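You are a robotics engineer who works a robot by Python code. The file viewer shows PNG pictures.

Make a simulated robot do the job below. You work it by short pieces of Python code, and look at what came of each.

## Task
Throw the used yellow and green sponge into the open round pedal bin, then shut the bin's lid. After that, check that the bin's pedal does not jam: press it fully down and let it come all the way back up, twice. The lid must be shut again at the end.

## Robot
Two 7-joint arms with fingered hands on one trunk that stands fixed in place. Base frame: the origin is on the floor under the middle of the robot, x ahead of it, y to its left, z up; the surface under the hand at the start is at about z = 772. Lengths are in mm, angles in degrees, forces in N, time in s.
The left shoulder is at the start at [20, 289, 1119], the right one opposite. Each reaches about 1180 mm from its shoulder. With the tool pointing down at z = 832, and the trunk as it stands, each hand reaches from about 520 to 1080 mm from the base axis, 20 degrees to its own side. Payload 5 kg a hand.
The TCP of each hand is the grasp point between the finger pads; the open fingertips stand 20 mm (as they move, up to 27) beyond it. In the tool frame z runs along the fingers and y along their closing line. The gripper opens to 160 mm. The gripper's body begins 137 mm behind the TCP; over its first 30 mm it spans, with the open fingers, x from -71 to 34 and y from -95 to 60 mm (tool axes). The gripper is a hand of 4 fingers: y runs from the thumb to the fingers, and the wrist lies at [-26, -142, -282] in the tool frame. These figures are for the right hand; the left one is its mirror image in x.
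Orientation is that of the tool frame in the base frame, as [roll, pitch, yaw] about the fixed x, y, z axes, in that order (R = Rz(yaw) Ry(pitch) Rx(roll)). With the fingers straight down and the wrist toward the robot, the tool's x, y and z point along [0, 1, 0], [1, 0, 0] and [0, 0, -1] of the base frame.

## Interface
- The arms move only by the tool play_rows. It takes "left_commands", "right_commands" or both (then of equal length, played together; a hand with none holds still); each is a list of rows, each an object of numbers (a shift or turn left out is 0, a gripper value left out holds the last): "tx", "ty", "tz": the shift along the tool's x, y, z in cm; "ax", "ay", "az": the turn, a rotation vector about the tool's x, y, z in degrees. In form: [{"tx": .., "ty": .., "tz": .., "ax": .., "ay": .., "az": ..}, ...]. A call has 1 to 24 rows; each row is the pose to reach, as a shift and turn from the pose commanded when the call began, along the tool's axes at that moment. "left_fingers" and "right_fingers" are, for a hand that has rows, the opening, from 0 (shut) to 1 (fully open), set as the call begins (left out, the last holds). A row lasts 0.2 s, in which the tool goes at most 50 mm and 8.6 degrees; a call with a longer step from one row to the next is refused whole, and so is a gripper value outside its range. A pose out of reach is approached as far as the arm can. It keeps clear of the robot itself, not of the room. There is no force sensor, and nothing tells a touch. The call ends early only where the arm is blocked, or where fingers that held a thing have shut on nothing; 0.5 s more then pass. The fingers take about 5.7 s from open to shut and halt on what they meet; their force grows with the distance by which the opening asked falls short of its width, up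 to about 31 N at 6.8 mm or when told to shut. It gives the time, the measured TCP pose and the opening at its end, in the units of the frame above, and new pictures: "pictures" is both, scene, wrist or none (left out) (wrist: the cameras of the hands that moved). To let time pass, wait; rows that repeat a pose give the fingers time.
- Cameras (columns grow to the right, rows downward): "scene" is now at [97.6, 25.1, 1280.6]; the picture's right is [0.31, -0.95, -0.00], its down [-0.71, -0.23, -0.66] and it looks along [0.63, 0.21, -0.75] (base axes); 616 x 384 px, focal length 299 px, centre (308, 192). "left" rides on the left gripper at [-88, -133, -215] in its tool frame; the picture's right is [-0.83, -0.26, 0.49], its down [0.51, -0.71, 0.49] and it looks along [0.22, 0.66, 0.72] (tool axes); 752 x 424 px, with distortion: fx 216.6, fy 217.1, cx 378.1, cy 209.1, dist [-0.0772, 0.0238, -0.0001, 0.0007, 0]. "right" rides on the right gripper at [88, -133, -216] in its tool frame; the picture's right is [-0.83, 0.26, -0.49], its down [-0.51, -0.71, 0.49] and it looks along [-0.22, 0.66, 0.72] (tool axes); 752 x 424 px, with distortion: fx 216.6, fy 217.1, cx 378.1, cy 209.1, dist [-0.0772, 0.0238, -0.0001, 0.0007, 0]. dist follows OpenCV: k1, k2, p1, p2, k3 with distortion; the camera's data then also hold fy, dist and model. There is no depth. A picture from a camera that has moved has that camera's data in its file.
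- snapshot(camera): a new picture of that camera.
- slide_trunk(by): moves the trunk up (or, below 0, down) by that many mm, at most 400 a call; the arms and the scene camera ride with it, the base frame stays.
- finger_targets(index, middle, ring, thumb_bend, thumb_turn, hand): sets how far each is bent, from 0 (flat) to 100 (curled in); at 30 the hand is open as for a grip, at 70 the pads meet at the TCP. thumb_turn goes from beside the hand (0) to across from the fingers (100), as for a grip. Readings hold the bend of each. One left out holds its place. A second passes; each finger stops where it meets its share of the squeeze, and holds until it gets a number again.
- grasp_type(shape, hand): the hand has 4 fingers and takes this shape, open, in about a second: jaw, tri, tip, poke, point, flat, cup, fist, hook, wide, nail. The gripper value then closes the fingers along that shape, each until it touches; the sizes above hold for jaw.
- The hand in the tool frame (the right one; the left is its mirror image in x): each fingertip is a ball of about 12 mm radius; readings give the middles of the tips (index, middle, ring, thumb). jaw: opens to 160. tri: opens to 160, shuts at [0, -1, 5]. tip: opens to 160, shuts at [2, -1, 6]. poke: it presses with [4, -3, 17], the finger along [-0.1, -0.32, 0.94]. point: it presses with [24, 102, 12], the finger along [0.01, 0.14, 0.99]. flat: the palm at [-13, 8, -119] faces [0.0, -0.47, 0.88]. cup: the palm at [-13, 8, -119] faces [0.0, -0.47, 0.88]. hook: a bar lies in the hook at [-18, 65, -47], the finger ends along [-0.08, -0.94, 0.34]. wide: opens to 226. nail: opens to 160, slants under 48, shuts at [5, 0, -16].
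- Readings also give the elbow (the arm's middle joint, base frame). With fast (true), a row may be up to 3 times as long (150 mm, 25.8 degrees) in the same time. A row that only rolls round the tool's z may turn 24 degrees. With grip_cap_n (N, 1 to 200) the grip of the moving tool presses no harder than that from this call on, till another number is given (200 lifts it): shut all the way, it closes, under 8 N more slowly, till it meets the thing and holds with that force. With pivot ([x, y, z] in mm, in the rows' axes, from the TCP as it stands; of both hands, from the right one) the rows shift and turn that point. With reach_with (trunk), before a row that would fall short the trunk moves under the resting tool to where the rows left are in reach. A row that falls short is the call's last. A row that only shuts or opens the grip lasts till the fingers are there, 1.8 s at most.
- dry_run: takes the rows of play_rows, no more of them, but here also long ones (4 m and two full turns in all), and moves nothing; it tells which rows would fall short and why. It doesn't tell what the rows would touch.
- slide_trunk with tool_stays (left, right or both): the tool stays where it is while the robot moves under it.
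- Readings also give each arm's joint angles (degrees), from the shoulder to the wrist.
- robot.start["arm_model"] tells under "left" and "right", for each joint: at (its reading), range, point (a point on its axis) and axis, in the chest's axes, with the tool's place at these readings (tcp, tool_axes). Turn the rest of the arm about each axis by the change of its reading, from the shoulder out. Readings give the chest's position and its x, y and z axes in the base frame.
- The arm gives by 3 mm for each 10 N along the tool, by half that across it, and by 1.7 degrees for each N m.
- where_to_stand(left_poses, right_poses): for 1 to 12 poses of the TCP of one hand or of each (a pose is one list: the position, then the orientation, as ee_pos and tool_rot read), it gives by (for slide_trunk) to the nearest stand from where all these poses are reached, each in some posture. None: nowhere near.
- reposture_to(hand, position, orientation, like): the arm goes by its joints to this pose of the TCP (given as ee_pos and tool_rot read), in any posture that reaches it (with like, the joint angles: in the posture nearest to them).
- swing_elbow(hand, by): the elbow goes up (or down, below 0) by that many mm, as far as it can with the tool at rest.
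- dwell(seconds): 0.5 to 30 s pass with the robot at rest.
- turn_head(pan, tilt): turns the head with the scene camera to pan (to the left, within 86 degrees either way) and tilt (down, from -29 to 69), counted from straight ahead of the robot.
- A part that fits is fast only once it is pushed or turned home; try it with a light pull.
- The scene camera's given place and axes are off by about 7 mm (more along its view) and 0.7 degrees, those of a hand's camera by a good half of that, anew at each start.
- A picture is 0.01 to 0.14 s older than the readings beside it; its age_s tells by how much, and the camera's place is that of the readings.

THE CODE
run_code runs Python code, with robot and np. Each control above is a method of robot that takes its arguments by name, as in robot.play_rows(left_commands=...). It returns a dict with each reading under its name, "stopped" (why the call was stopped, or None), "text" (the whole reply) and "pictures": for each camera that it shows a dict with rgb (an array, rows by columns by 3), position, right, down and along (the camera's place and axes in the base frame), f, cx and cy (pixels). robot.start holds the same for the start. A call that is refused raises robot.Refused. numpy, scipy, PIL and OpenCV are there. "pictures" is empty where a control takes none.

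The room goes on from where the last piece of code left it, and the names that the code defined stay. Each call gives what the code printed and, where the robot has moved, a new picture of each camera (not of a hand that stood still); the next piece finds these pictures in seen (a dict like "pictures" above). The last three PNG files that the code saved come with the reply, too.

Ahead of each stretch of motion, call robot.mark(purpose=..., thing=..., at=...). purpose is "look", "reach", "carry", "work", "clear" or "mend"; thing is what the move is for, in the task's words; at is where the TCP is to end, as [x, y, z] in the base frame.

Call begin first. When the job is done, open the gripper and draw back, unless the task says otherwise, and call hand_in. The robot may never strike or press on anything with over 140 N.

Request:
begin()

```text
The code runs in /workdir/runs/start0.
time: 0.0
left_ee_pos: [551.4, 619.9, 1039.7]
left_tool_rot: [-179.9, 0.0, 90.0]
left_opening: 159.7
left_shape: jaw
left_bend: [30.0, 30.0, 30.0, 30.0, 97.0]
left_fingertips: [[-10.7, 91.2, 5.5], [19.5, 91.5, 5.6], [47.6, 93.0, -0.3], [0.4, -93.4, 2.9]]
left_joint angles: [149.0, -3.1, -59.8, 108.1, -104.6, 57.2, 85.3]
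left_elbow: [264.8, 292.9, 1494.2]
right_ee_pos: [669.0, -455.4, 968.1]
right_tool_rot: [180.0, -0.1, 90.0]
right_opening: 159.5
right_shape: jaw
right_bend: [30.0, 30.0, 30.0, 30.0, 97.0]
right_fingertips: [[11.1, 90.6, 5.5], [-19.0, 91.6, 5.5], [-47.3, 91.9, 0.2], [0.4, -92.4, 3.1]]
right_joint angles: [149.8, 62.8, 33.5, 109.9, 87.5, 52.6, -137.1]
right_elbow: [157.8, -676.2, 1296.0]
trunk travel left (down, up): [-120.0, 570.0]
chest position: [6.6, -0.5, 1117.3]
chest axes: [[1.0, 0.0, -0.0062], [0.0, 1.0, 0.0007], [0.0062, -0.0007, 1.0]]
head pan, tilt: [18.0, 48.3]
at 0 s; pictures: scene, right, left
```

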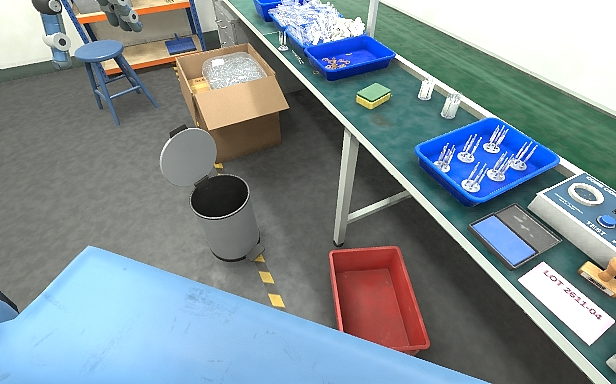

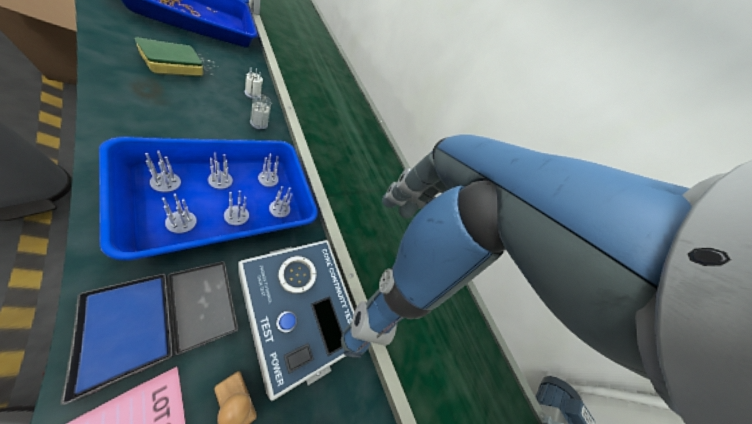

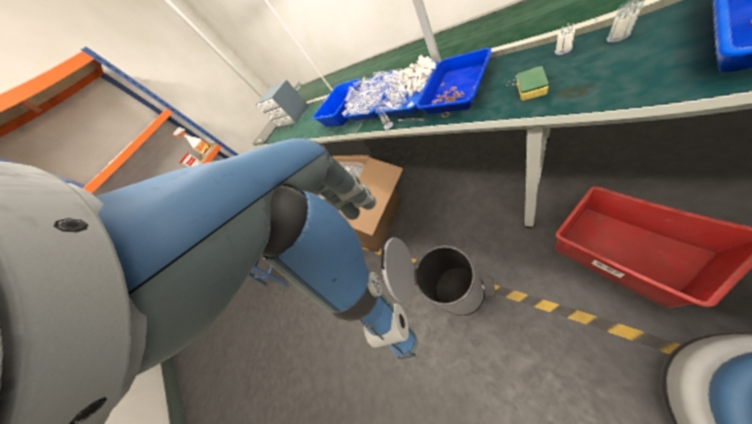

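```python
from PIL import Image
import cv2, json
S=robot.start
print(S.keys())
for k,v in S['pictures'].items():
    print(k,{a:(b if a!='rgb' else b.shape) for a,b in v.items()})
print(S['arm_model'])
def crop(p,box,s,name):
    im=Image.fromarray(p['rgb'] if isinstance(p,dict) else p).crop(box)
    im=im.resize((int(im.width*s),int(im.height*s)),Image.BICUBIC); im.save(name)
P0=S['pictures']
crop(P0['scene'],(140,110,300,290),6,'a.png')
crop(P0['left'],(360,210,520,340),6,'b.png')
crop(P0['scene'],(330,60,430,130),8,'c.png')
```

```text
dict_keys(['stopped', 'text', 'time', 'left_ee_pos', 'left_tool_rot', 'left_opening', 'left_shape', 'left_bend', 'left_fingertips', 'left_joint angles', 'left_elbow', 'right_ee_pos', 'right_tool_rot', 'right_opening', 'right_shape', 'right_bend', 'right_fingertips', 'right_joint angles', 'right_elbow', 'trunk travel left (down, up)', 'chest position', 'chest axes', 'head pan, tilt', 'pictures', 'arm_model'])
scene {'position': array([  97.6,   25.1, 1280.6]), 'right': array([ 0.3094, -0.9509, -0.0026]), 'down': array([-0.7145, -0.2307, -0.6605]), 'along': array([ 0.6276,  0.2062, -0.7508]), 'f': 298.7, 'cx': 308.0, 'cy': 192.0, 'age_s': 0.037, 'rgb': (384, 616, 3)}
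right {'position': array([ 536.5, -366.6, 1182.1]), 'right': array([ 0.2596, -0.8355,  0.4842]), 'down': array([-0.7098, -0.505 , -0.491 ]), 'along': array([ 0.6548, -0.2162, -0.7242]), 'f': 216.6, 'cx': 378.1, 'cy': 209.1, 'fy': 217.1, 'dist': array([-0.0772,  0.0238, -0.0001,  0.0007,  0.    ]), 'model': 'radial', 'age_s': 0.035, 'rgb': (424, 752, 3)}
left {'position': array([ 417.3,  532.7, 1254.2]), 'right': array([-0.2591, -0.8344, -0.4863]), 'down': array([-0.7102,  0.5059, -0.4895]), 'along': array([ 0.6545,  0.2185, -0.7238]), 'f': 216.6, 'cx': 378.1, 'cy': 209.1, 'fy': 217.1, 'dist': array([-0.0772,  0.0238, -0.0001,  0.0007,  0.    ]), 'model': 'radial', 'age_s': 0.033, 'rgb': (424, 752, 3)}
{'left': {'at': [149.01, -3.13, -59.81, 108.08, -104.58, 57.18, 85.26], 'range': [[-66.0, 170.0], [-23.0, 147.0], [-147.0, 147.0], [2.0, 144.0], [-164.0, 164.0], [-115.0, 115.0], [-172.0, 172.0]], 'point': [[13.1, 209.0, 0.9], [13.1, 289.8, 0.8], [81.3, 282.6, 116.1], [256.4, 295.6, 377.5], [314.6, 413.6, 341.1], [392.1, 648.6, 208.5], [425.7, 648.6, 165.0]], 'axis': [[0.0, -1.0, 0.0007], [-0.8604, 0.0004, 0.5096], [-0.5088, 0.054, -0.8592], [-0.7297, 0.5025, 0.4638], [-0.2762, -0.837, 0.4723], [-0.789, -0.0831, -0.6087], [-0.6109, 0.0007, 0.7917]], 'slides': [False, False, False, False, False, False, False], 'tcp': [537.8, 621.9, -71.8], 'tool_axes': [[0.0001, 1.0, -0.0009], [0.9999, 0.0, 0.0114], [0.0114, -0.0009, -0.9999]]}, 'right': {'at': [149.76, 62.76, 33.51, 109.9, 87.52, 52.57, -137.09], 'range': [[-66.0, 170.0], [-23.0, 147.0], [-147.0, 147.0], [2.0, 144.0], [-164.0, 164.0], [-115.0, 115.0], [-172.0, 172.0]], 'point': [[13.1, -207.5, 1.1], [13.1, -288.3, 1.2], [43.7, -407.5, 54.5], [148.6, -677.0, 179.3], [277.3, -631.6, 175.8], [510.9, -480.0, 140.4], [544.5, -480.1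, 96.9]], 'axis': [[0.0, -1.0, 0.0007], [0.8671, -0.0003, -0.4982], [0.2281, -0.8888, 0.3975], [-0.1094, 0.3823, 0.9175], [0.8321, 0.5402, -0.1258], [-0.5385, 0.7324, -0.4166], [0.6112, -0.0008, -0.7914]], 'slides': [False, False, False, False, False, False, False], 'tcp': [656.7, -453.9, -139.8], 'tool_axes': [[0.0005, 1.0, -0.0007], [0.9999, -0.0005, 0.0119], [0.0119, -0.0007, -0.9999]]}}
at 0 s; pictures: a.png, b.png, c.png
```

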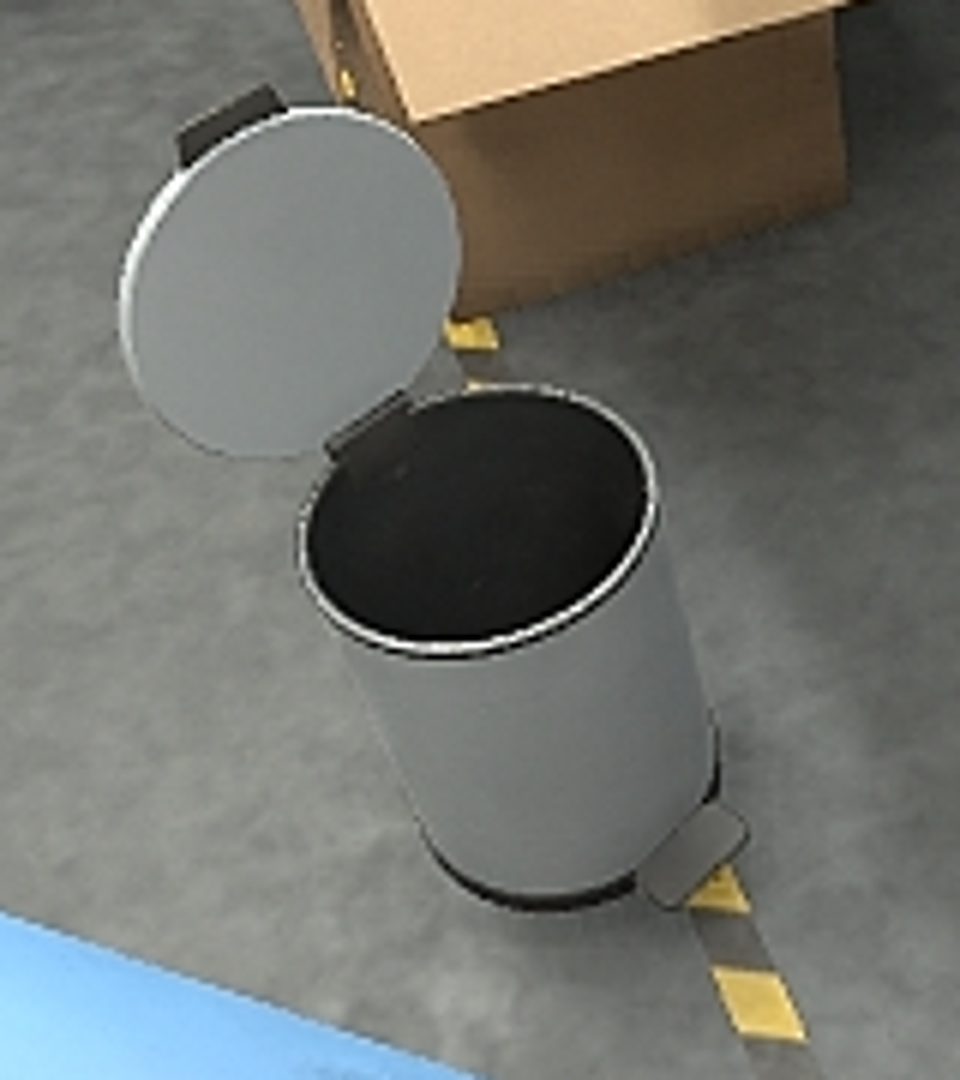

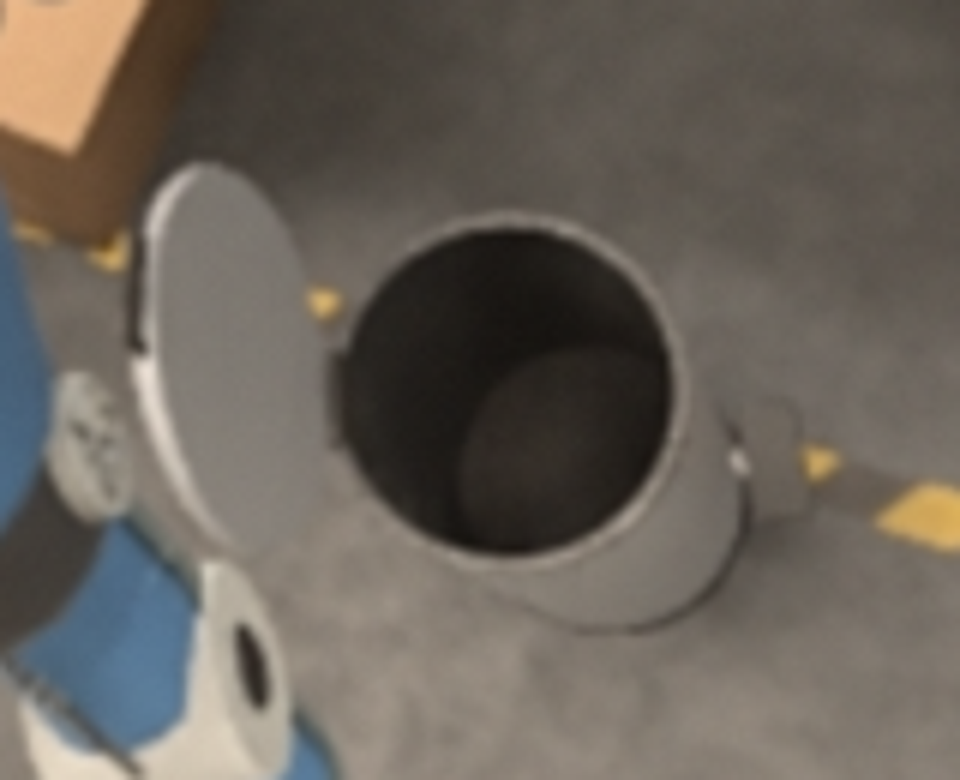

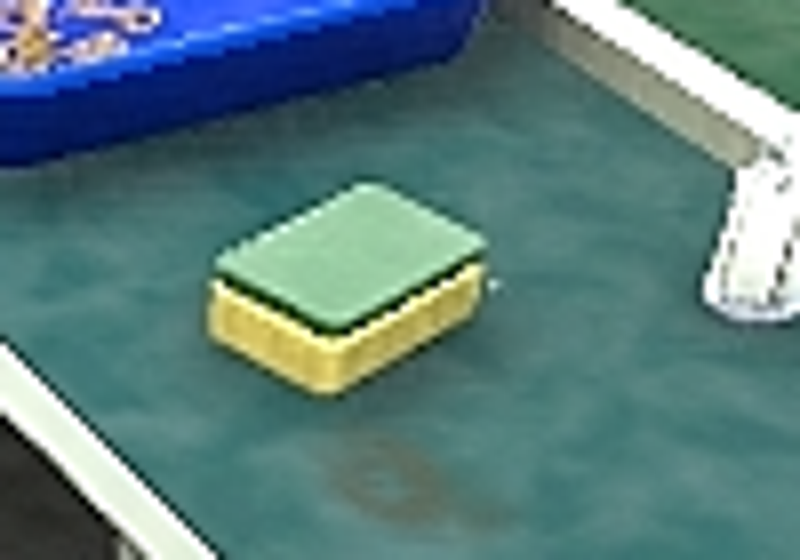

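```python
from scipy.spatial.transform import Rotation as Rot
from scipy.optimize import least_squares
np.set_printoptions(precision=1,suppress=True)
def ray(p,uv):
    u,v=uv
    if 'dist' in p:
        K=np.array([[p['f'],0,p['cx']],[0,p['fy'],p['cy']],[0,0,1]])
        x,y=cv2.undistortPointsIter(np.array([[[u,v]]],float),K,np.array(p['dist']),None,None,(3,100,1e-9))[0,0]
    else:
        x=(u-p['cx'])/p['f']; y=(v-p['cy'])/p['f']
    d=np.array(p['along'])+x*np.array(p['right'])+y*np.array(p['down'])
    return np.array(p['position']),d/np.linalg.norm(d)
def proj(p,X):
    X=np.atleast_2d(np.array(X,float))-p['position']
    c=np.stack([X@p['right'],X@p['down'],X@p['along']],1)
    if 'dist' in p:
        K=np.array([[p['f'],0,p['cx']],[0,p['fy'],p['cy']],[0,0,1]])
        return cv2.projectPoints(c,np.zeros(3),np.zeros(3),K,np.array(p['dist']))[0][:,0]
    return np.stack([p['cx']+p['f']*c[:,0]/c[:,2],p['cy']+p['f']*c[:,1]/c[:,2]],1)
def onz(p,uv,z):
    o,d=ray(p,uv); return o+d*(z-o[2])/d[2]
def tri(*obs):
    A=np.zeros((3,3));b=np.zeros(3);rs=[]
    for p,uv in obs:
        o,d=ray(p,uv);M=np.eye(3)-np.outer(d,d);A+=M;b+=M@o;rs.append((o,M))
    X=np.linalg.solve(A,b)
    return X,[round(float(np.linalg.norm(M@(X-o))),1) for o,M in rs]
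def cuv(box,s,xy): return (box[0]+xy[0]/s-0.5,box[1]+xy[1]/s-0.5)
crop(P0['right'],(120,20,230,100),8,'a.png')
crop(P0['left'],(495,50,575,115),10,'b.png')
crop(P0['scene'],(0,0,616,384),2,'c.png')
```

```text
at 0 s; pictures: a.png, b.png, c.png
```

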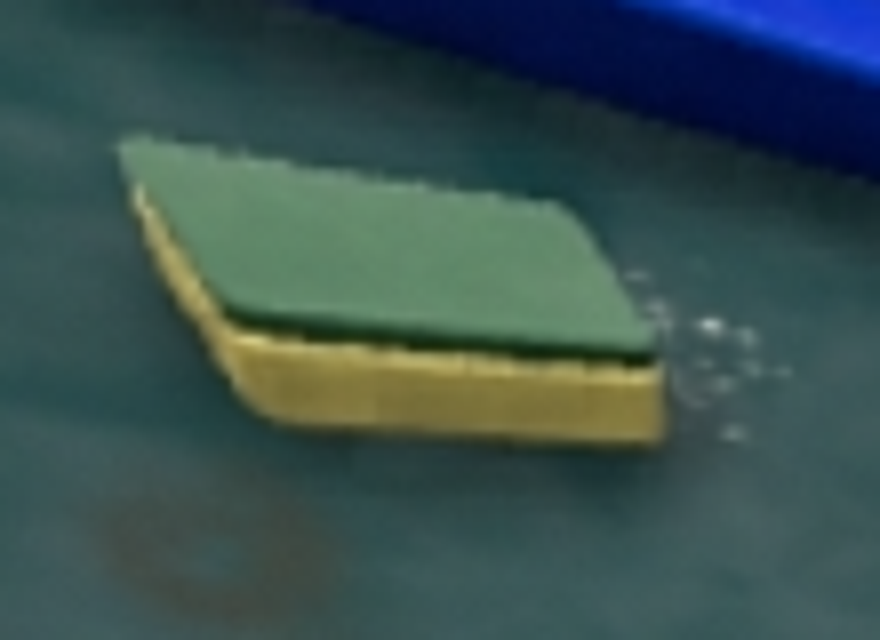

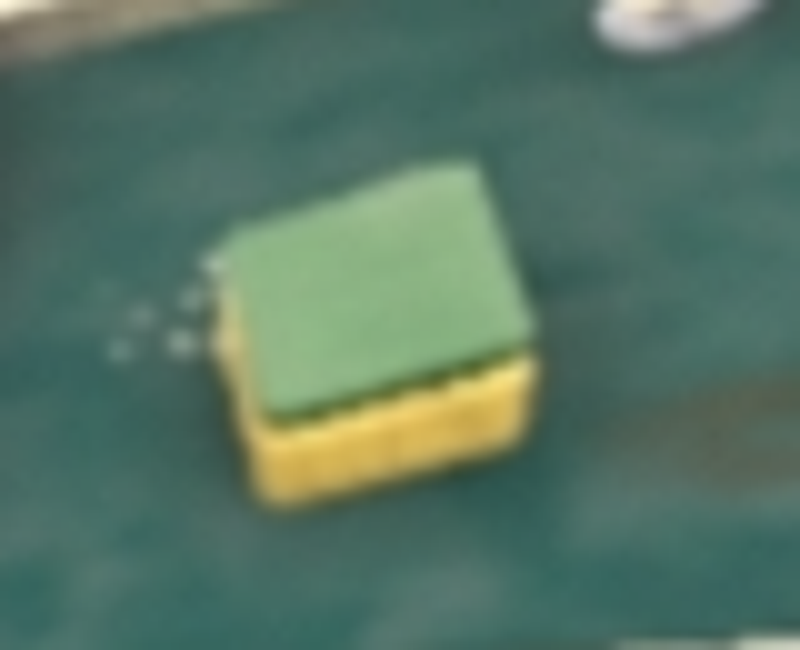

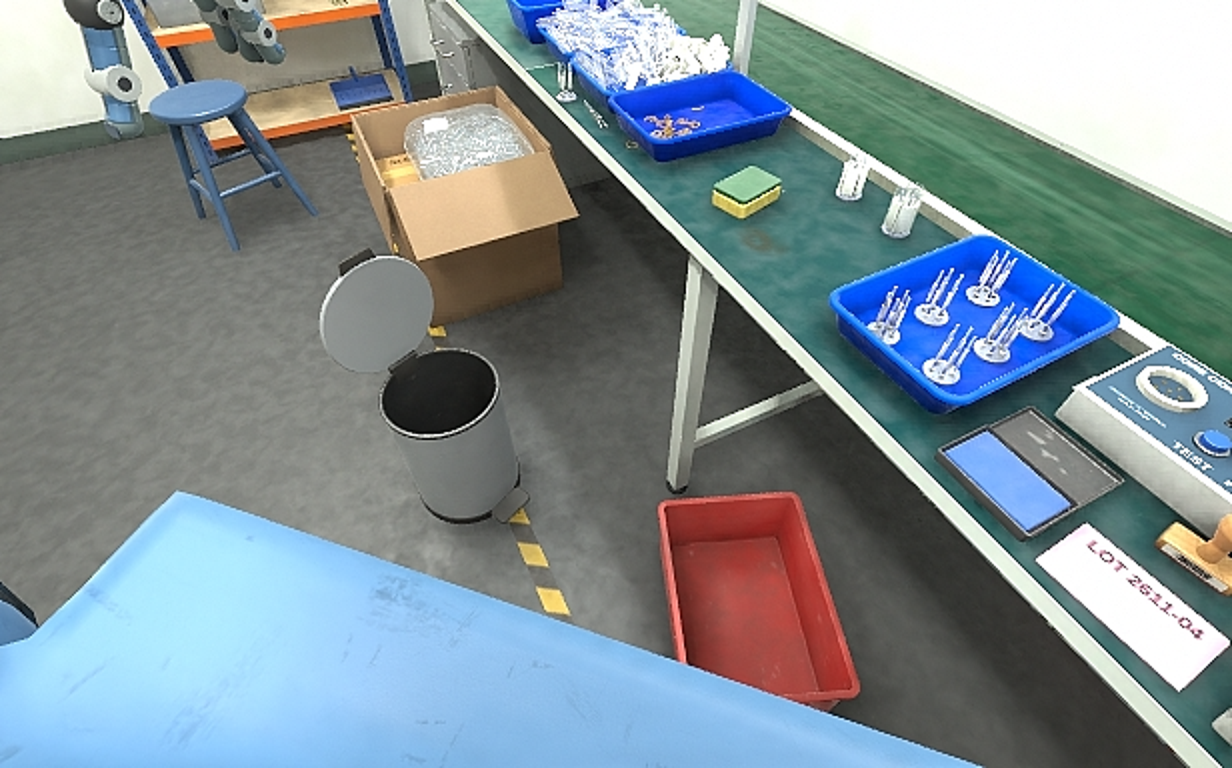

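```python
sc,rc,lc=P0['scene'],P0['right'],P0['left']
bs=(330,60);br=(120,20);bl=(495,50)
C=[]
for a,b,c in [((212,265),(115,142),(268,412)),((368,180),(565,203),(225,240)),((490,243),(660,348),(472,155)),((335,322),(228,305),(535,330))]:
    X,e=tri((sc,cuv(bs,8,a)),(rc,cuv(br,8,b)),(lc,cuv(bl,10,c)));print(X,e, tri((rc,cuv(br,8,b)),(lc,cuv(bl,10,c))));C.append(X)
C=np.array(C);print(C.mean(0),[np.linalg.norm(C[i]-C[i-1]) for i in range(4)])
print('bottom',tri((sc,cuv(bs,8,(330,398))),(rc,cuv(br,8,(265,422))),(lc,cuv(bl,10,(522,445)))))
# rim
bs=(140,110);bl=(360,210)
rs=[(300,545),(330,610),(390,645),(450,651),(530,632),(600,585),(645,525),(652,480),(630,425),(580,395),(520,386),(450,395)]
rl=[(510,218),(590,238),(650,295),(680,380),(668,460),(620,525),(560,555),(500,562),(430,545),(375,495),(370,300),(430,240)]
def f(x):
    r=[]
    for p,b,pts in((sc,bs,rs),(lc,bl,rl)):
        for q in pts:
            X=onz(p,cuv(b,6,q),x[2]); r.append(np.hypot(*(X[:2]-x[:2]))-x[3])
    return r
o=least_squares(f,[700,600,300,100]);print('rim',o.x,np.array(o.fun))
print('tab',tri((sc,cuv(bs,6,(178,138))),(lc,cuv(bl,6,(130,350)))),tri((sc,cuv(bs,6,(270,85))),(lc,cuv(bl,6,(135,235)))))
print('hinge',tri((sc,cuv(bs,6,(328,445))),(lc,cuv(bl,6,(335,445)))),tri((sc,cuv(bs,6,(405,392))),(lc,cuv(bl,6,(335,355)))))
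print('pedal',tri((sc,cuv(bs,6,(672,912))),(lc,cuv(bl,6,(808,520)))),tri((sc,cuv(bs,6,(752,830))),(lc,cuv(bl,6,(800,400)))))
for q in [(425,840),(470,890),(540,912),(620,895),(718,780)]: print(onz(sc,cuv(bs,6,q),0))
print('bench edge',onz(sc,(250,30),772),onz(sc,(350,130),772),onz(sc,(590,375),772))
print('leg',onz(sc,(339,245),0),'red',onz(sc,(330,251),120),onz(sc,(399,246),120),onz(sc,(430,347),120))
print('box',onz(sc,(281,144),0),onz(sc,(218,163),0))
```

```text
[937.4 148.6 795.8] [4.9, 5.3, 2.8] (array([937.4, 151.7, 797.4]), [3.1, 3.1])
[1017.   103.2  796.5] [5.5, 6.8, 4.8] (array([1016.9,  106.8,  797.8]), [4.9, 4.9])
[985.8  49.2 796.1] [4.8, 6.0, 3.2] (array([985.9,  52.1, 797.6]), [3.9, 3.9])
[906.5  95.2 798. ] [3.5, 4.8, 3.1] (array([906.5,  97.6, 799. ]), [3.4, 3.4])
[961.7  99.  796.6] [np.float64(61.766935847776594), np.float64(91.6068656648484), np.float64(62.407988658843244), np.float64(91.71910240331296)]
bottom (array([906.5,  95. , 765.4]), [6.1, 6.5, 5.6])
rim [746.9 632.2 348.1 119.9] [-8.6 -8.1 -3.6 -1.3 -0.2 -0.4  4.5  6.8 10.2  7.9  3.3 -1.3 -6.5 -6.9
 -7.1 -3.3  1.1  4.5  5.   5.7  7.1  3.9 -6.3 -6.3]
tab (array([770.6, 786.4, 605.6]), [10.5, 10.5]) (array([836.8, 763.1, 604.5]), [8.5, 8.5])
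hinge (array([759.4, 757.2, 354.4]), [9.4, 9.4]) (array([820.1, 731.5, 355.9]), [10.2, 10.2])
pedal (array([650.1, 493.1,  20.9]), [9.8, 9.8]) (array([726. , 451.1,  48.6]), [5.4, 5.4])
[665.4 715.3   0. ]
[636.3 657.7   0. ]
[636.1 595.3   0. ]
[669.1 541.8  -0. ]
[791.3 511.6  -0. ]
bench edge [1336.5  694.4  772. ] [776.3 124.8 772. ] [ 309.3 -340.7  772. ]
leg [883.6 123.3   0. ] red [768.1 144.4 120. ] [ 887.4 -141.7  120. ] [ 503.9 -295.   120. ]
box [1517.4  679.3    0. ] [1224.8  986.8    0. ]
at 0 s; pictures: none, as the robot has not moved
```

```python
AM=S['arm_model']['left']
def fk(q,chest,axes):
    # returns tcp,R,points in base
    T=np.eye(4);pts=[]
    for i in range(7):
        p=np.array(AM['point'][i]);a=np.array(AM['axis'][i]);a=a/np.linalg.norm(a)
        pts.append(T[:3,:3]@p+T[:3,3])
        R=Rot.from_rotvec(a*np.radians(q[i]-AM['at'][i])).as_matrix()
        M=np.eye(4);M[:3,:3]=R;M[:3,3]=p-R@p;T=T@M
    A=np.array(axes).T;c=np.array(chest)
    tcp=c+A@(T[:3,:3]@np.array(AM['tcp'])+T[:3,3])
    R=A@T[:3,:3]@np.array(AM['tool_axes']).T
    return tcp,R,np.array([c+A@p for p in pts])
print(fk(S['left_joint angles'],S['chest position'],S['chest axes']))
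def RR(e): return Rot.from_euler('xyz',e,degrees=True).as_matrix()
def EE(R): return Rot.from_matrix(R).as_euler('xyz',degrees=True)
cur={'p':np.array(S['left_ee_pos'],float),'R':RR(S['left_tool_rot'])}
def mkrows(poses):
    rows=[]
    for p,R in poses:
        t=cur['R'].T@(np.array(p)-cur['p'])/10
        a=Rot.from_matrix(cur['R'].T@R).as_rotvec(degrees=True)
        rows.append(dict(tx=float(t[0]),ty=float(t[1]),tz=float(t[2]),ax=float(a[0]),ay=float(a[1]),az=float(a[2])))
    return rows
from scipy.spatial.transform import Slerp
from math import comb
def bez(ctrl,R1,n,p0=None,R0=None,ramp=0.25):
    p0=cur['p'] if p0 is None else p0; R0=cur['R'] if R0 is None else R0
    c=np.array([p0]+[np.array(x,float) for x in ctrl]);m=len(c)-1
    t=np.linspace(0,1,400)
    B=sum(comb(m,i)*((1-t)**(m-i)*t**i)[:,None]*c[i] for i in range(m+1))
    L=np.r_[0,np.cumsum(np.linalg.norm(np.diff(B,axis=0),axis=1))]+t*1e-6
    u=(np.arange(n)+.5)/n; v=np.minimum(1,np.minimum(u,1-u)/ramp) if ramp>0 else np.ones(n); s=np.clip(np.cumsum(v)/v.sum(),0,1)
    sl=Slerp([0,1],Rot.from_matrix([R0,R1]))
    return [(np.array([np.interp(x*L[-1],L,B[:,k]) for k in range(3)]),sl(x).as_matrix()) for x in s]
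def steps(poses):
    ps=[(cur['p'],cur['R'])]+list(poses)
    return max(np.linalg.norm(a[0]-b[0]) for a,b in zip(ps,ps[1:])),max(np.degrees(Rot.from_matrix(a[1].T@b[1]).magnitude()) for a,b in zip(ps,ps[1:]))
LOG=[]
def play(poses,**kw):
    r=robot.play_rows(left_commands=mkrows(poses),**kw)
    LOG.append(r)
    if r['stopped'] is None: cur['p'],cur['R']=np.array(poses[-1][0],float),poses[-1][1]
    else: cur['p'],cur['R']=np.array(r['left_ee_pos'],float),RR(r['left_tool_rot'])
    show(r);return r
def show(r):
    print({k:r[k] for k in ['stopped','time','left_ee_pos','left_tool_rot','left_opening','left_bend','left_fingertips','left_joint angles','left_elbow','chest position'] if k in r})
Rg=RR([180,0,60])
path=bez([(800,300,1040),(955,104,900)],Rg,20)
print(steps(path))
print(robot.dry_run(left_commands=mkrows(path+[((961,98,802),Rg)]))['text'])
```

```text
(array([ 543.7,  621.3, 1042.2]), array([[-0.,  1.,  0.],
       [ 1.,  0., -0.],
       [-0.,  0., -1.]]), array([[  19.7,  208.5, 1118.3],
       [  19.7,  289.3, 1118.2],
       [  88.6,  282.1, 1233.1],
       [ 265.4,  295.1, 1493.4],
       [ 323.3,  413.1, 1456.6],
       [ 399.9,  648.1, 1323.4],
       [ 433.2,  648.1, 1279.7]]))
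(np.float64(45.13077815383059), np.float64(2.0000108560662846))
every row is in reach
left fingertips at the last pose, as now bent (base frame): [[1033.0, 44.0, 799.0], [1049.0, 70.0, 798.0], [1064.0, 94.0, 804.0], [879.0, 146.0, 800.0]]
at 0 s; pictures: scene
```

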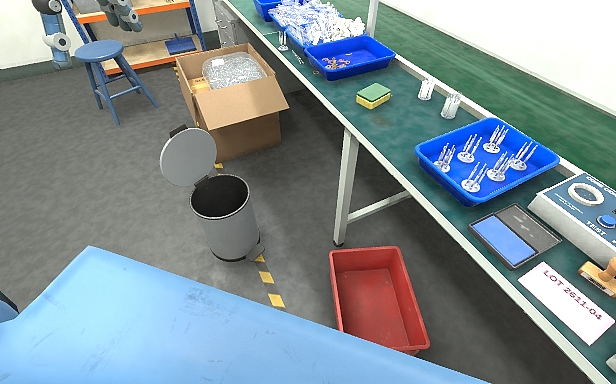

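```python
for n,uv,z in [('tray b1',(330,80),770),('tray b2',(388,66),770),('tray rim',(396,54),815),('tray rim2',(326,71),815),('white1',(424,97),770),('white2',(448,116),770),('rail',(400,66),770),('rail',(415,77),770),('rail top',(405,59),790)]:
    print(n,onz(sc,uv,z))
print(tri((sc,(424,97)),(rc,(254,94)),(lc,(563,51))),tri((sc,(396,54)),(rc,(256,35)),(lc,(492,49))))
lo=np.array(AM['range'])[:,0]+4;hi=np.array(AM['range'])[:,1]-4
def ik(p,R,q0,chest,axes,w=0.02):
    def f(q):
        t,Rr,_=fk(q,chest,axes)
        return np.r_[t-p,5*Rot.from_matrix(R.T@Rr).as_rotvec(degrees=True),w*(q-q0)]
    o=least_squares(f,np.clip(q0,lo+.1,hi-.1),bounds=(lo,hi))
    return o.x,np.linalg.norm(o.fun[:6])
for e in [2,10,20,30,40,60]:
    q=np.array(S['left_joint angles']);q[3]=e
    t,R,pts=fk(q,S['chest position'],S['chest axes']);print(e,np.linalg.norm(pts[5]-pts[1]),R.T@(pts[5]-t))
```

```text
tray b1 [1029.2  251.   770. ]
tray b2 [1190.2   77.8  770. ]
tray rim [1191.5   59.1  815. ]
tray rim2 [998.8 258.5 815. ]
white1 [1016.6  -59.5  770. ]
white2 [ 932.1 -133.   770. ]
rail [1203.4   36.6  770. ]
rail [1137.9  -21.7  770. ]
rail top [1219.4   25.2  790. ]
(array([1030.5,  -55.9,  763.4]), [4.9, 6.6, 5.4]) (array([1201.6,   63.6,  811.6]), [4.2, 9.6, 8.9])
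2 861.009987293223 [  26.4 -142.5 -282. ]
10 862.7012990956732 [  26.4 -142.5 -282. ]
20 858.915121386609 [  26.4 -142.5 -282. ]
30 848.6024135348905 [  26.4 -142.5 -282. ]
40 831.8420788068934 [  26.4 -142.5 -282. ]
60 779.5400581650888 [  26.4 -142.5 -282. ]
at 0 s; pictures: none, as the robot has not moved
```

```python
robot.mark(purpose="reach",thing="yellow and green sponge",at=[960,97,800])
r=robot.grasp_type(shape="tri",hand="left");show(r)
path=bez([(800,300,1040),(960,97,990),(960,97,880)],Rg,21)
print(steps(path))
r=play(path,left_fingers=0.85,pictures="both")
P1=r['pictures'];R1=r
```

```text
{'stopped': None, 'time': 0.9, 'left_ee_pos': [551.4, 619.9, 1039.8], 'left_tool_rot': [-179.9, -0.1, 90.0], 'left_opening': 157.5, 'left_bend': [31.0, 30.0, 94.0, 30.0, 97.0], 'left_fingertips': [[-14.8, 91.5, 5.2], [15.8, 91.5, 5.8], [44.8, -10.5, -84.6], [0.4, -93.4, 2.9]], 'left_joint angles': [149.0, -3.2, -59.8, 108.1, -104.6, 57.1, 85.3], 'left_elbow': [264.8, 295.5, 1493.3], 'chest position': [6.7, -0.5, 1117.3]}
(np.float64(45.56210201561752), np.float64(1.903333594141626))
{'stopped': None, 'time': 5.8, 'left_ee_pos': [961.0, 95.8, 880.5], 'left_tool_rot': [-179.9, -0.1, 59.8], 'left_opening': 137.1, 'left_bend': [36.0, 36.0, 95.0, 36.0, 98.0], 'left_fingertips': [[-14.7, 79.6, 6.1], [14.7, 79.4, 6.0], [44.4, -11.5, -86.8], [0.1, -82.2, 5.2]], 'left_joint angles': [111.7, -15.7, -25.0, 41.7, -121.6, 45.8, 130.9], 'left_elbow': [434.1, 180.7, 1248.0], 'chest position': [9.5, -4.0, 1118.0]}
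at 6 s; pictures: scene, left
```

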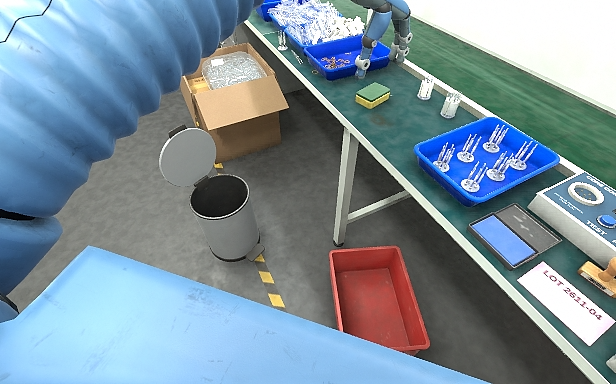

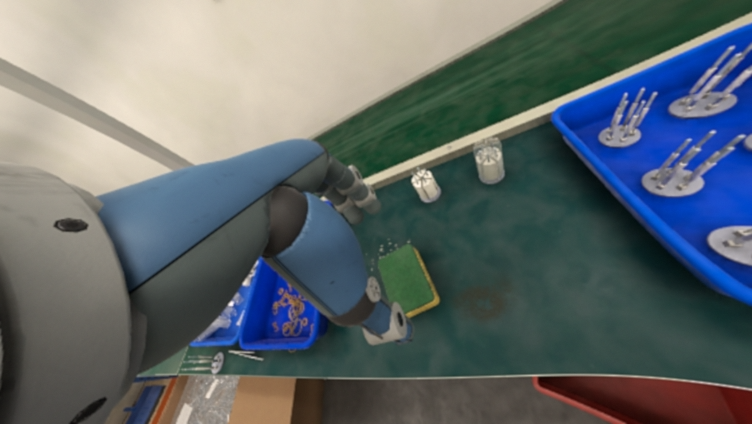

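```python
from PIL import ImageDraw
def over(p,box,s,name,pts=(),lines=()):
    im=Image.fromarray(p['rgb']).crop(box);im=im.resize((int(im.width*s),int(im.height*s)),Image.BICUBIC);d=ImageDraw.Draw(im)
    T=lambda X:(proj(p,X)+0.5-np.array(box[:2]))*s
    if len(pts):
        for u,v in T(pts): d.ellipse((u-3,v-3,u+3,v+3),outline='red')
    for L in lines: d.line([tuple(x) for x in T(L)],fill='cyan')
    im.save(name)
tips=lambda r:np.array(r['left_ee_pos'])+np.array(r['left_fingertips'])@RR(r['left_tool_rot']).T
over(P1['left'],(340,220,470,350),7,'a.png',np.r_[C,tips(r)])
over(P1['scene'],(335,10,435,120),8,'b.png',np.r_[C,tips(r)])
```

```text
at 6 s; pictures: a.png, b.png
```

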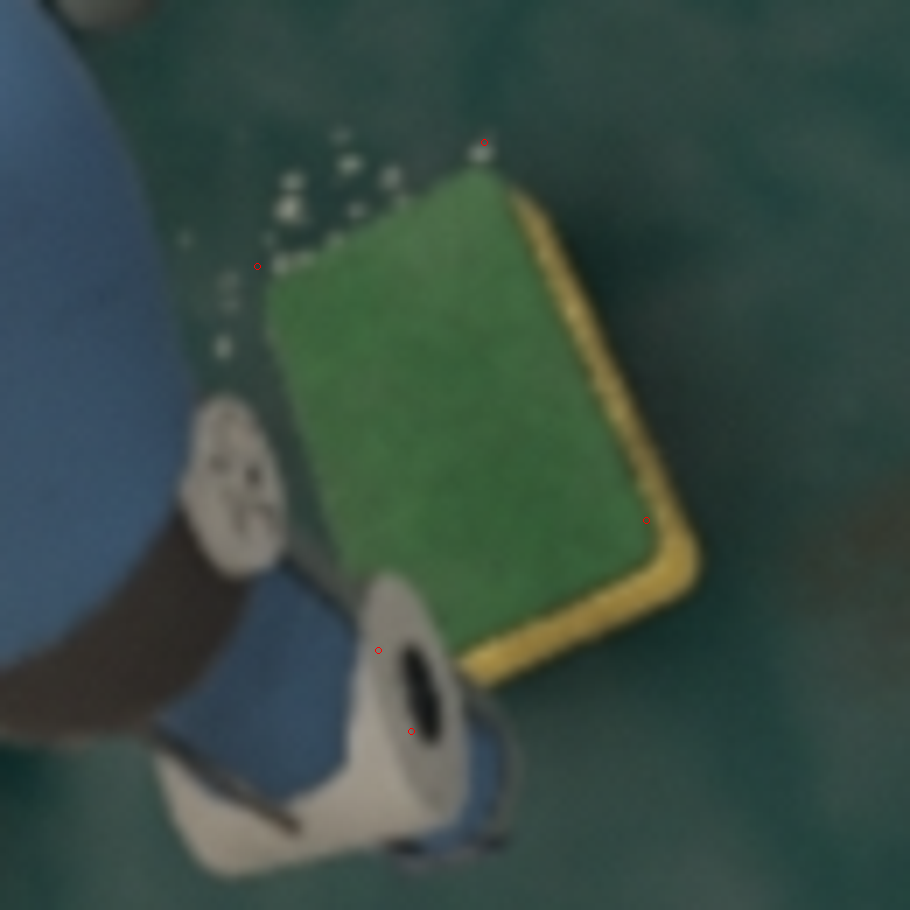

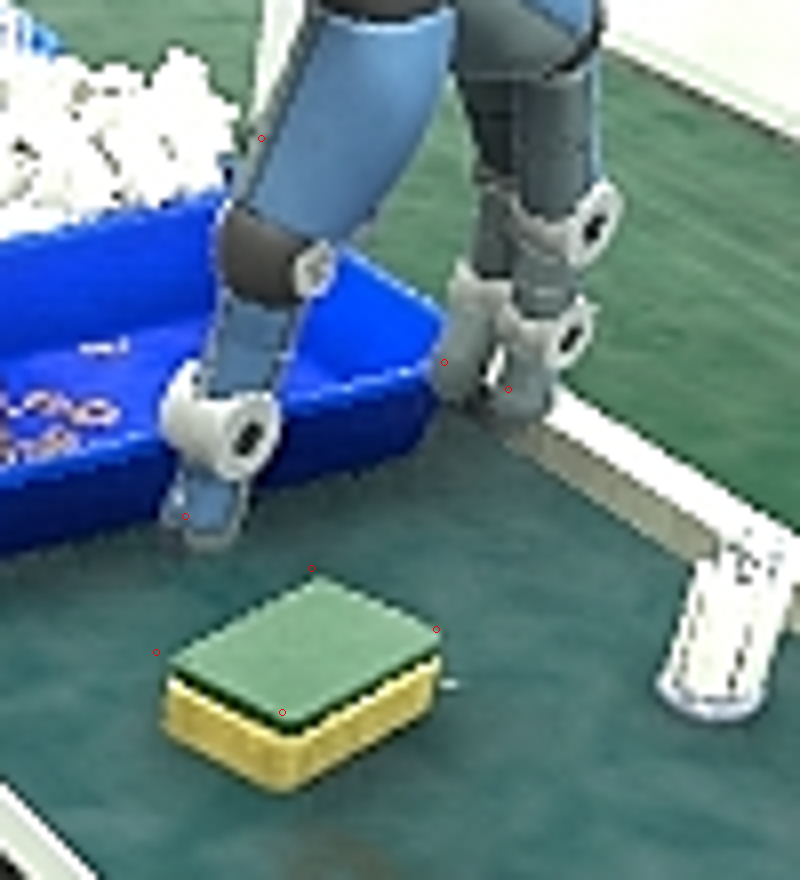

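```python
CAL={'scene':np.zeros(6),'left':np.zeros(6),'right':np.zeros(6)}
def fix(p,cam,c=None):
    c=CAL[cam] if c is None else c
    A=np.stack([p['right'],p['down'],p['along']],1)
    B=A@Rot.from_rotvec(c[3:],degrees=True).as_matrix()
    q=dict(p);q['position']=p['position']+A@c[:3];q['right'],q['down'],q['along']=B.T
    return q
sc1,lc1=P1['scene'],P1['left']
OBS=[] # (point id, pic, cam, uv, sigma)
for i,(a,b,c) in enumerate([((212,265),(115,142),(268,412)),((368,180),(565,203),(225,240)),((490,243),(660,348),(472,155)),((335,322),(228,305),(535,330))]):
    OBS+=[(f's{i}',sc,'scene',cuv((330,60),8,a),.7),(f's{i}',rc,'right',cuv((120,20),8,b),.8),(f's{i}',lc,'left',cuv((495,50),10,c),.7)]
for i,q in [(1,(265,292)),(2,(488,162)),(3,(657,555))]: OBS.append((f's{i}',lc1,'left',cuv((340,220),7,q),1.))
OBS+=[('sb',sc,'scene',cuv((330,60),8,(330,398)),1),('sb',rc,'right',cuv((120,20),8,(265,422)),1.5),('sb',lc,'left',cuv((495,50),10,(522,445)),1),('sb',lc1,'left',cuv((340,220),7,(697,588)),1)]
OBS+=[('sp',rc,'right',cuv((120,20),8,(711,325)),.5),('sp',lc,'left',cuv((495,50),10,(182,343)),.5),('sp',lc1,'left',cuv((340,220),7,(289,208)),.5)]
OBS+=[('st',rc,'right',cuv((120,20),8,(215,555)),1.5),('st',sc,'scene',cuv((330,60),8,(385,483)),1)]
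bs=(140,110);bl=(360,210)
for n,a,b in [('t0',(178,138),(130,350)),('t1',(270,85),(135,235)),('h0',(328,445),(335,445)),('h1',(405,392),(335,355))]:
    OBS+=[(n,sc,'scene',cuv(bs,6,a),1),(n,lc,'left',cuv(bl,6,b),1.2)]
OBS+=[('f0',sc,'scene',cuv(bs,6,(752,912)),.6),('f0',lc,'left',cuv(bl,6,(843,461)),.8)]
KNOWN={}
T=tips(R1)
for n,k,q in [('th',3,(212,523)),('ix',0,(523,395)),('md',1,(460,372))]:
    OBS.append((n,sc1,'scene',cuv((335,10),8,q),1.));KNOWN[n]=(T[k],np.array([1,1,1.]))
KNOWN['f0']=(np.zeros(3),np.array([1e6,1e6,1.]));KNOWN['sp']=(np.array([0,0,772.]),np.array([1e6,1e6,5.]))
def BA(extra=None,x0e=[]):
    ids=sorted({o[0] for o in OBS})
    X0=[]
    for i in ids:
        ob=[(o[1],o[3]) for o in OBS if o[0]==i]
        X0.append(tri(*ob)[0] if len(ob)>1 else KNOWN[i][0])
    cams=['scene','left','right'];sg=np.r_[5,5,8,.5,.5,.5,[3,3,4,.3,.3,.3]*2]
    n=18+3*len(ids)
    def f(x):
        c={k:x[6*j:6*j+6] for j,k in enumerate(cams)};X=dict(zip(ids,x[18:n].reshape(-1,3)))
        r=[x[:18]/sg]
        for i,p,cam,uv,s in OBS: r.append((proj(fix(p,cam,c[cam]),X[i])[0]-uv)/s)
        for i,(m,s) in KNOWN.items(): r.append((X[i]-m)/s)
        if extra: r.append(extra(c,x[n:]))
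        return np.concatenate(r)
    o=least_squares(f,np.r_[np.zeros(18),np.ravel(X0),x0e],loss='soft_l1')
    for j,k in enumerate(cams): CAL[k]=o.x[6*j:6*j+6];print(k,np.round(CAL[k],2).tolist())
    X=dict(zip(ids,o.x[18:n].reshape(-1,3)));print(X,o.x[n:],np.sqrt(np.mean(o.fun**2)));return X,o.x[n:]
def rimres(c,x):
    r=[]
    for p,cam,b,pts in RIM:
        pp=fix(p,cam,c[cam])
        for q in pts:
            X=onz(pp,cuv(b[:2],b[2],q),x[2]); r.append((np.hypot(*(X[:2]-x[:2]))-x[3])/3)
    return np.array(r)
RIM=[(sc,'scene',(140,110,6),rs),(lc,'left',(360,210,6),rl)]
X,rim=BA(rimres,[747,632,348,120])
print(np.mean([X[f's{i}'] for i in range(4)],0))
```

```text
scene [-0.67, -0.08, -8.66, -0.04, -0.41, -0.17]
left [-0.68, -0.35, -0.83, 0.29, 0.02, 0.14]
right [-1.27, 1.64, -1.44, -0.32, -0.16, -0.15]
{'f0': array([679.9, 445.7,  -0. ]), 'h0': array([753.3, 758. , 364.5]), 'h1': array([812.8, 731.5, 367.9]), 'ix': array([1022.4,   43.2,  874.3]), 'md': array([1037. ,   68.7,  874.3]), 's0': array([933.2, 150.5, 797.5]), 's1': array([1012.1,  105.4,  798.5]), 's2': array([981.7,  51.2, 798.2]), 's3': array([902.5,  97.2, 799.5]), 'sb': array([902.7,  98.9, 767.1]), 'sp': array([1046. ,   90.9,  762.4]), 'st': array([854.8,  66.2, 767.6]), 't0': array([762.6, 784.7, 617.4]), 't1': array([825.4, 760. , 619.2]), 'th': array([890.1, 137. , 875.5])} [744.4 635.4 351.  119.3] 1.2108983870578633
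[957.4 101.1 798.4]
at 6 s; pictures: none, as the robot has not moved
```

```python
r=play(bez([(957,101,794)],Rg,6),left_fingers=0.78)
r=play([(cur['p'],cur['R'])],left_fingers=0.0,grip_cap_n=9,pictures="both")
crop(r['pictures']['scene'],(335,40,435,130),8,'a.png')
```

```text
{'stopped': None, 'time': 7.5, 'left_ee_pos': [958.3, 100.3, 794.1], 'left_tool_rot': [-179.9, -0.1, 59.8], 'left_opening': 123.5, 'left_bend': [39.0, 39.0, 95.0, 39.0, 99.0], 'left_fingertips': [[-14.5, 73.5, 5.4], [16.3, 75.6, 5.8], [44.4, -11.5, -86.8], [-0.9, -76.4, 3.9]], 'left_joint angles': [106.8, -14.8, -21.8, 43.2, -120.7, 39.3, 126.0], 'left_elbow': [443.6, 187.4, 1214.3], 'chest position': [9.0, -3.8, 1118.6]}
{'stopped': None, 'time': 11.3, 'left_ee_pos': [958.1, 100.6, 797.3], 'left_tool_rot': [-180.0, -0.1, 59.8], 'left_opening': 53.8, 'left_bend': [61.0, 59.0, 99.0, 54.0, 100.0], 'left_fingertips': [[-14.4, 31.1, 6.1], [15.1, 34.2, 5.8], [45.1, -10.2, -96.4], [0.8, -47.7, 4.0]], 'left_joint angles': [106.9, -14.8, -21.8, 43.2, -120.6, 39.4, 126.0], 'left_elbow': [445.1, 187.7, 1217.0], 'chest position': [8.6, -3.9, 1118.6]}
at 11 s; pictures: scene, left, a.png
```

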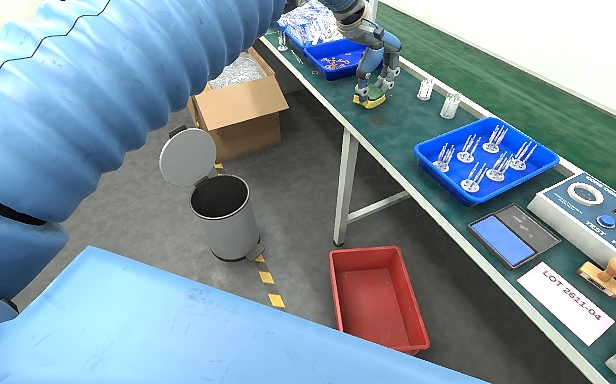

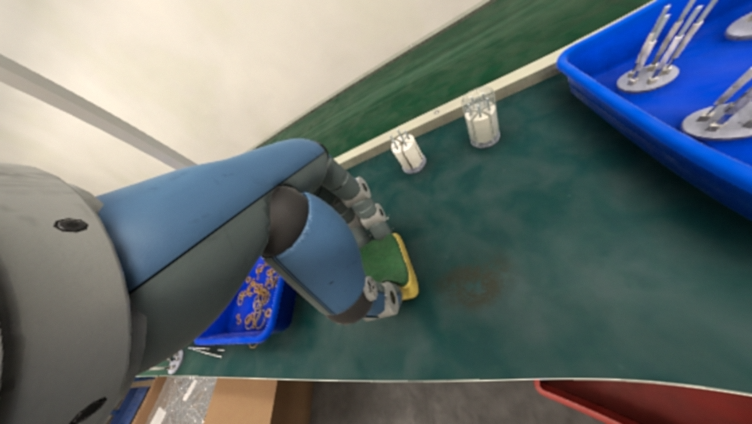

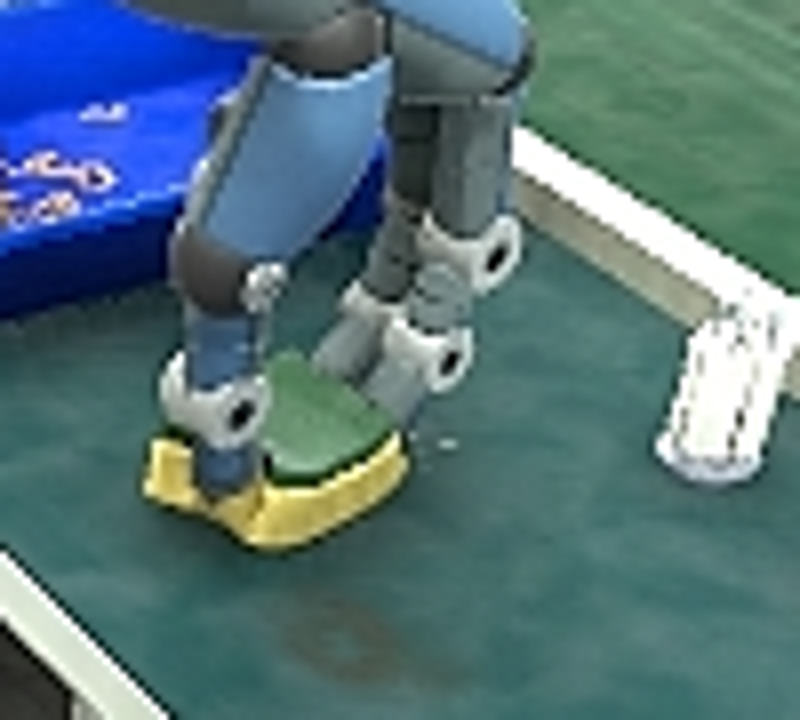

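```python
robot.mark(purpose="carry",thing="yellow and green sponge",at=[738,620,400])
r=play([((957,101,z),Rg) for z in (797,803,813,828,846)]+[((954,104,865),Rg)],left_fingers=0.38,pictures="both")
crop(r['pictures']['scene'],(335,20,435,120),8,'a.png')
crop(r['pictures']['left'],(330,190,450,330),6,'b.png')
```

```text
{'stopped': None, 'time': 13.3, 'left_ee_pos': [955.1, 104.6, 864.5], 'left_tool_rot': [-179.9, -0.1, 59.9], 'left_opening': 59.0, 'left_bend': [55.0, 55.0, 100.0, 56.0, 100.0], 'left_fingertips': [[-16.0, 41.8, 5.7], [16.0, 43.5, 5.5], [44.8, -9.9, -99.0], [-0.3, -40.1, 4.4]], 'left_joint angles': [112.2, -15.6, -24.0, 45.1, -120.2, 43.9, 127.7], 'left_elbow': [438.2, 182.9, 1253.6], 'chest position': [9.1, -3.7, 1118.5]}
at 13 s; pictures: scene, left, a.png, b.png
```

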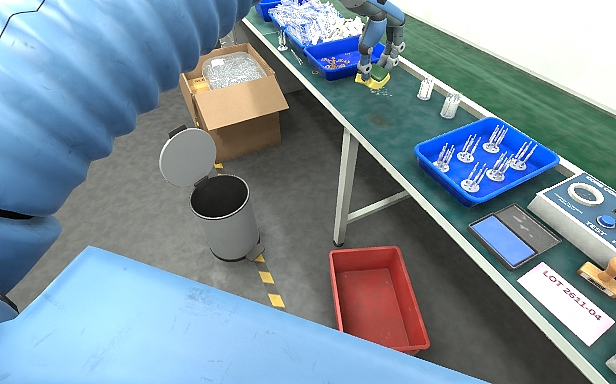

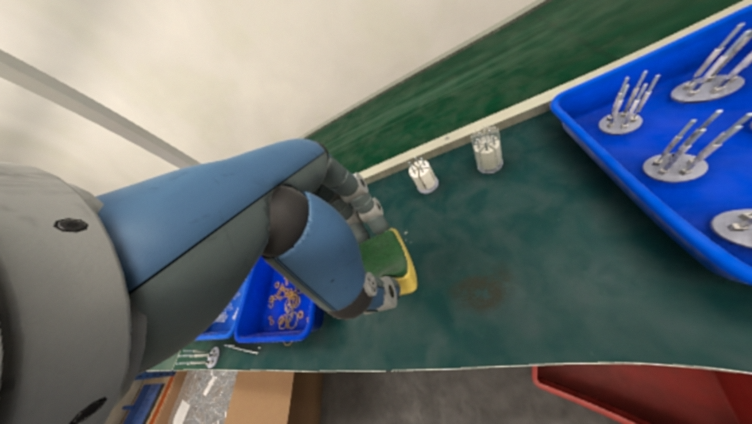

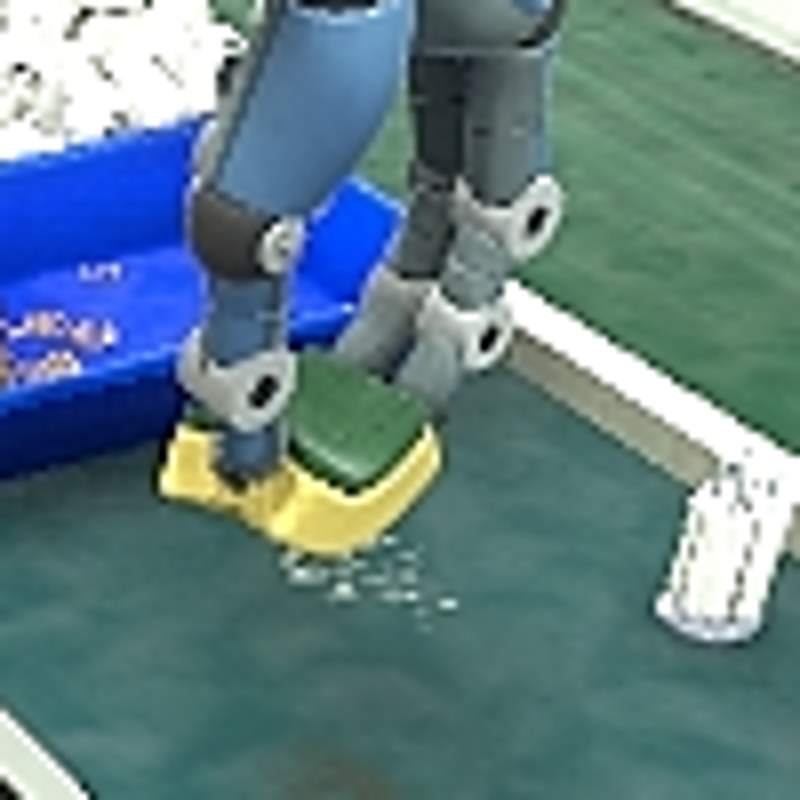

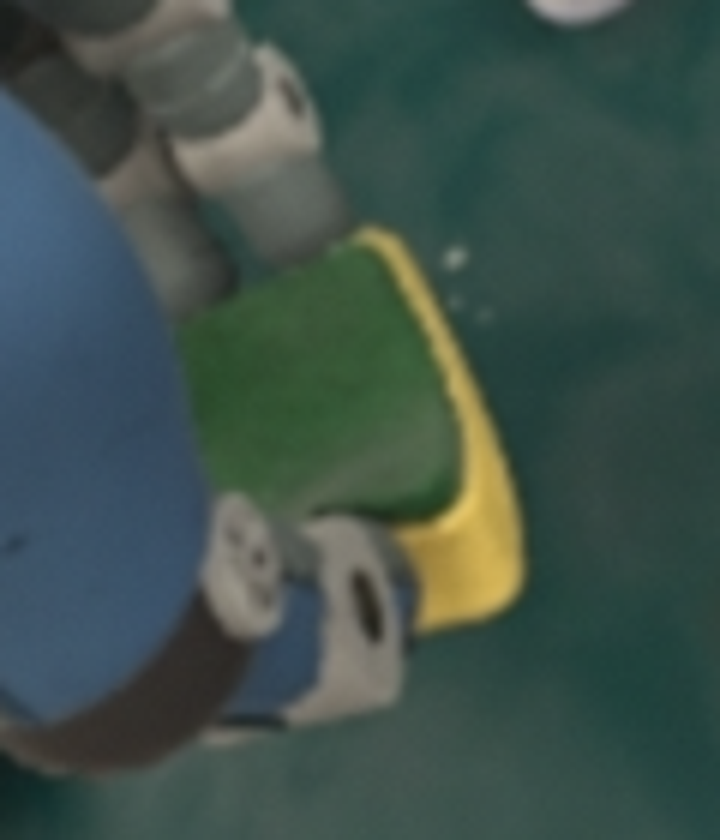

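```python
Rd=RR([180,0,90])
path=bez([(850,280,905),(738,618,900),(738,618,400)],Rd,24,ramp=0.2)
print(steps(path)); d=robot.dry_run(left_commands=mkrows(path));print(d['text'])
if 'every row is in reach' in d['text']:
    r=play(path,pictures="both");P2=r['pictures'];R2=r
    th=np.linspace(0,2*np.pi,60);circ=lambda c,R:np.c_[c[0]+R*np.cos(th),c[1]+R*np.sin(th),c[2]+0*th]
    over(fix(P2['left'],'left'),(200,100,700,424),2.5,'a.png',[X[k] for k in('h0','h1','f0')],[circ(rim,rim[3])])
    crop(P2['scene'],(140,90,300,290),5,'b.png')
```

```text
(np.float64(45.260490753282085), np.float64(1.5618221258134615))
every row is in reach
left fingertips at the last pose, as now bent (base frame): [[779.0, 604.0, 395.0], [780.0, 635.0, 395.0], [728.0, 664.0, 501.0], [695.0, 619.0, 396.0]]
{'stopped': None, 'time': 18.9, 'left_ee_pos': [738.3, 619.9, 399.4], 'left_tool_rot': [-179.8, 0.1, 89.9], 'left_opening': 60.4, 'left_bend': [54.0, 54.0, 96.0, 56.0, 100.0], 'left_fingertips': [[-15.3, 43.5, 7.2], [16.0, 44.2, 5.7], [45.0, -10.4, -89.2], [0.4, -44.8, 5.2]], 'left_joint angles': [81.4, 33.7, 8.6, 53.2, -84.6, 16.9, 53.6], 'left_elbow': [387.0, 531.8, 1027.8], 'chest position': [8.6, -0.2, 1115.8]}
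at 19 s; pictures: scene, left, a.png, b.png
```

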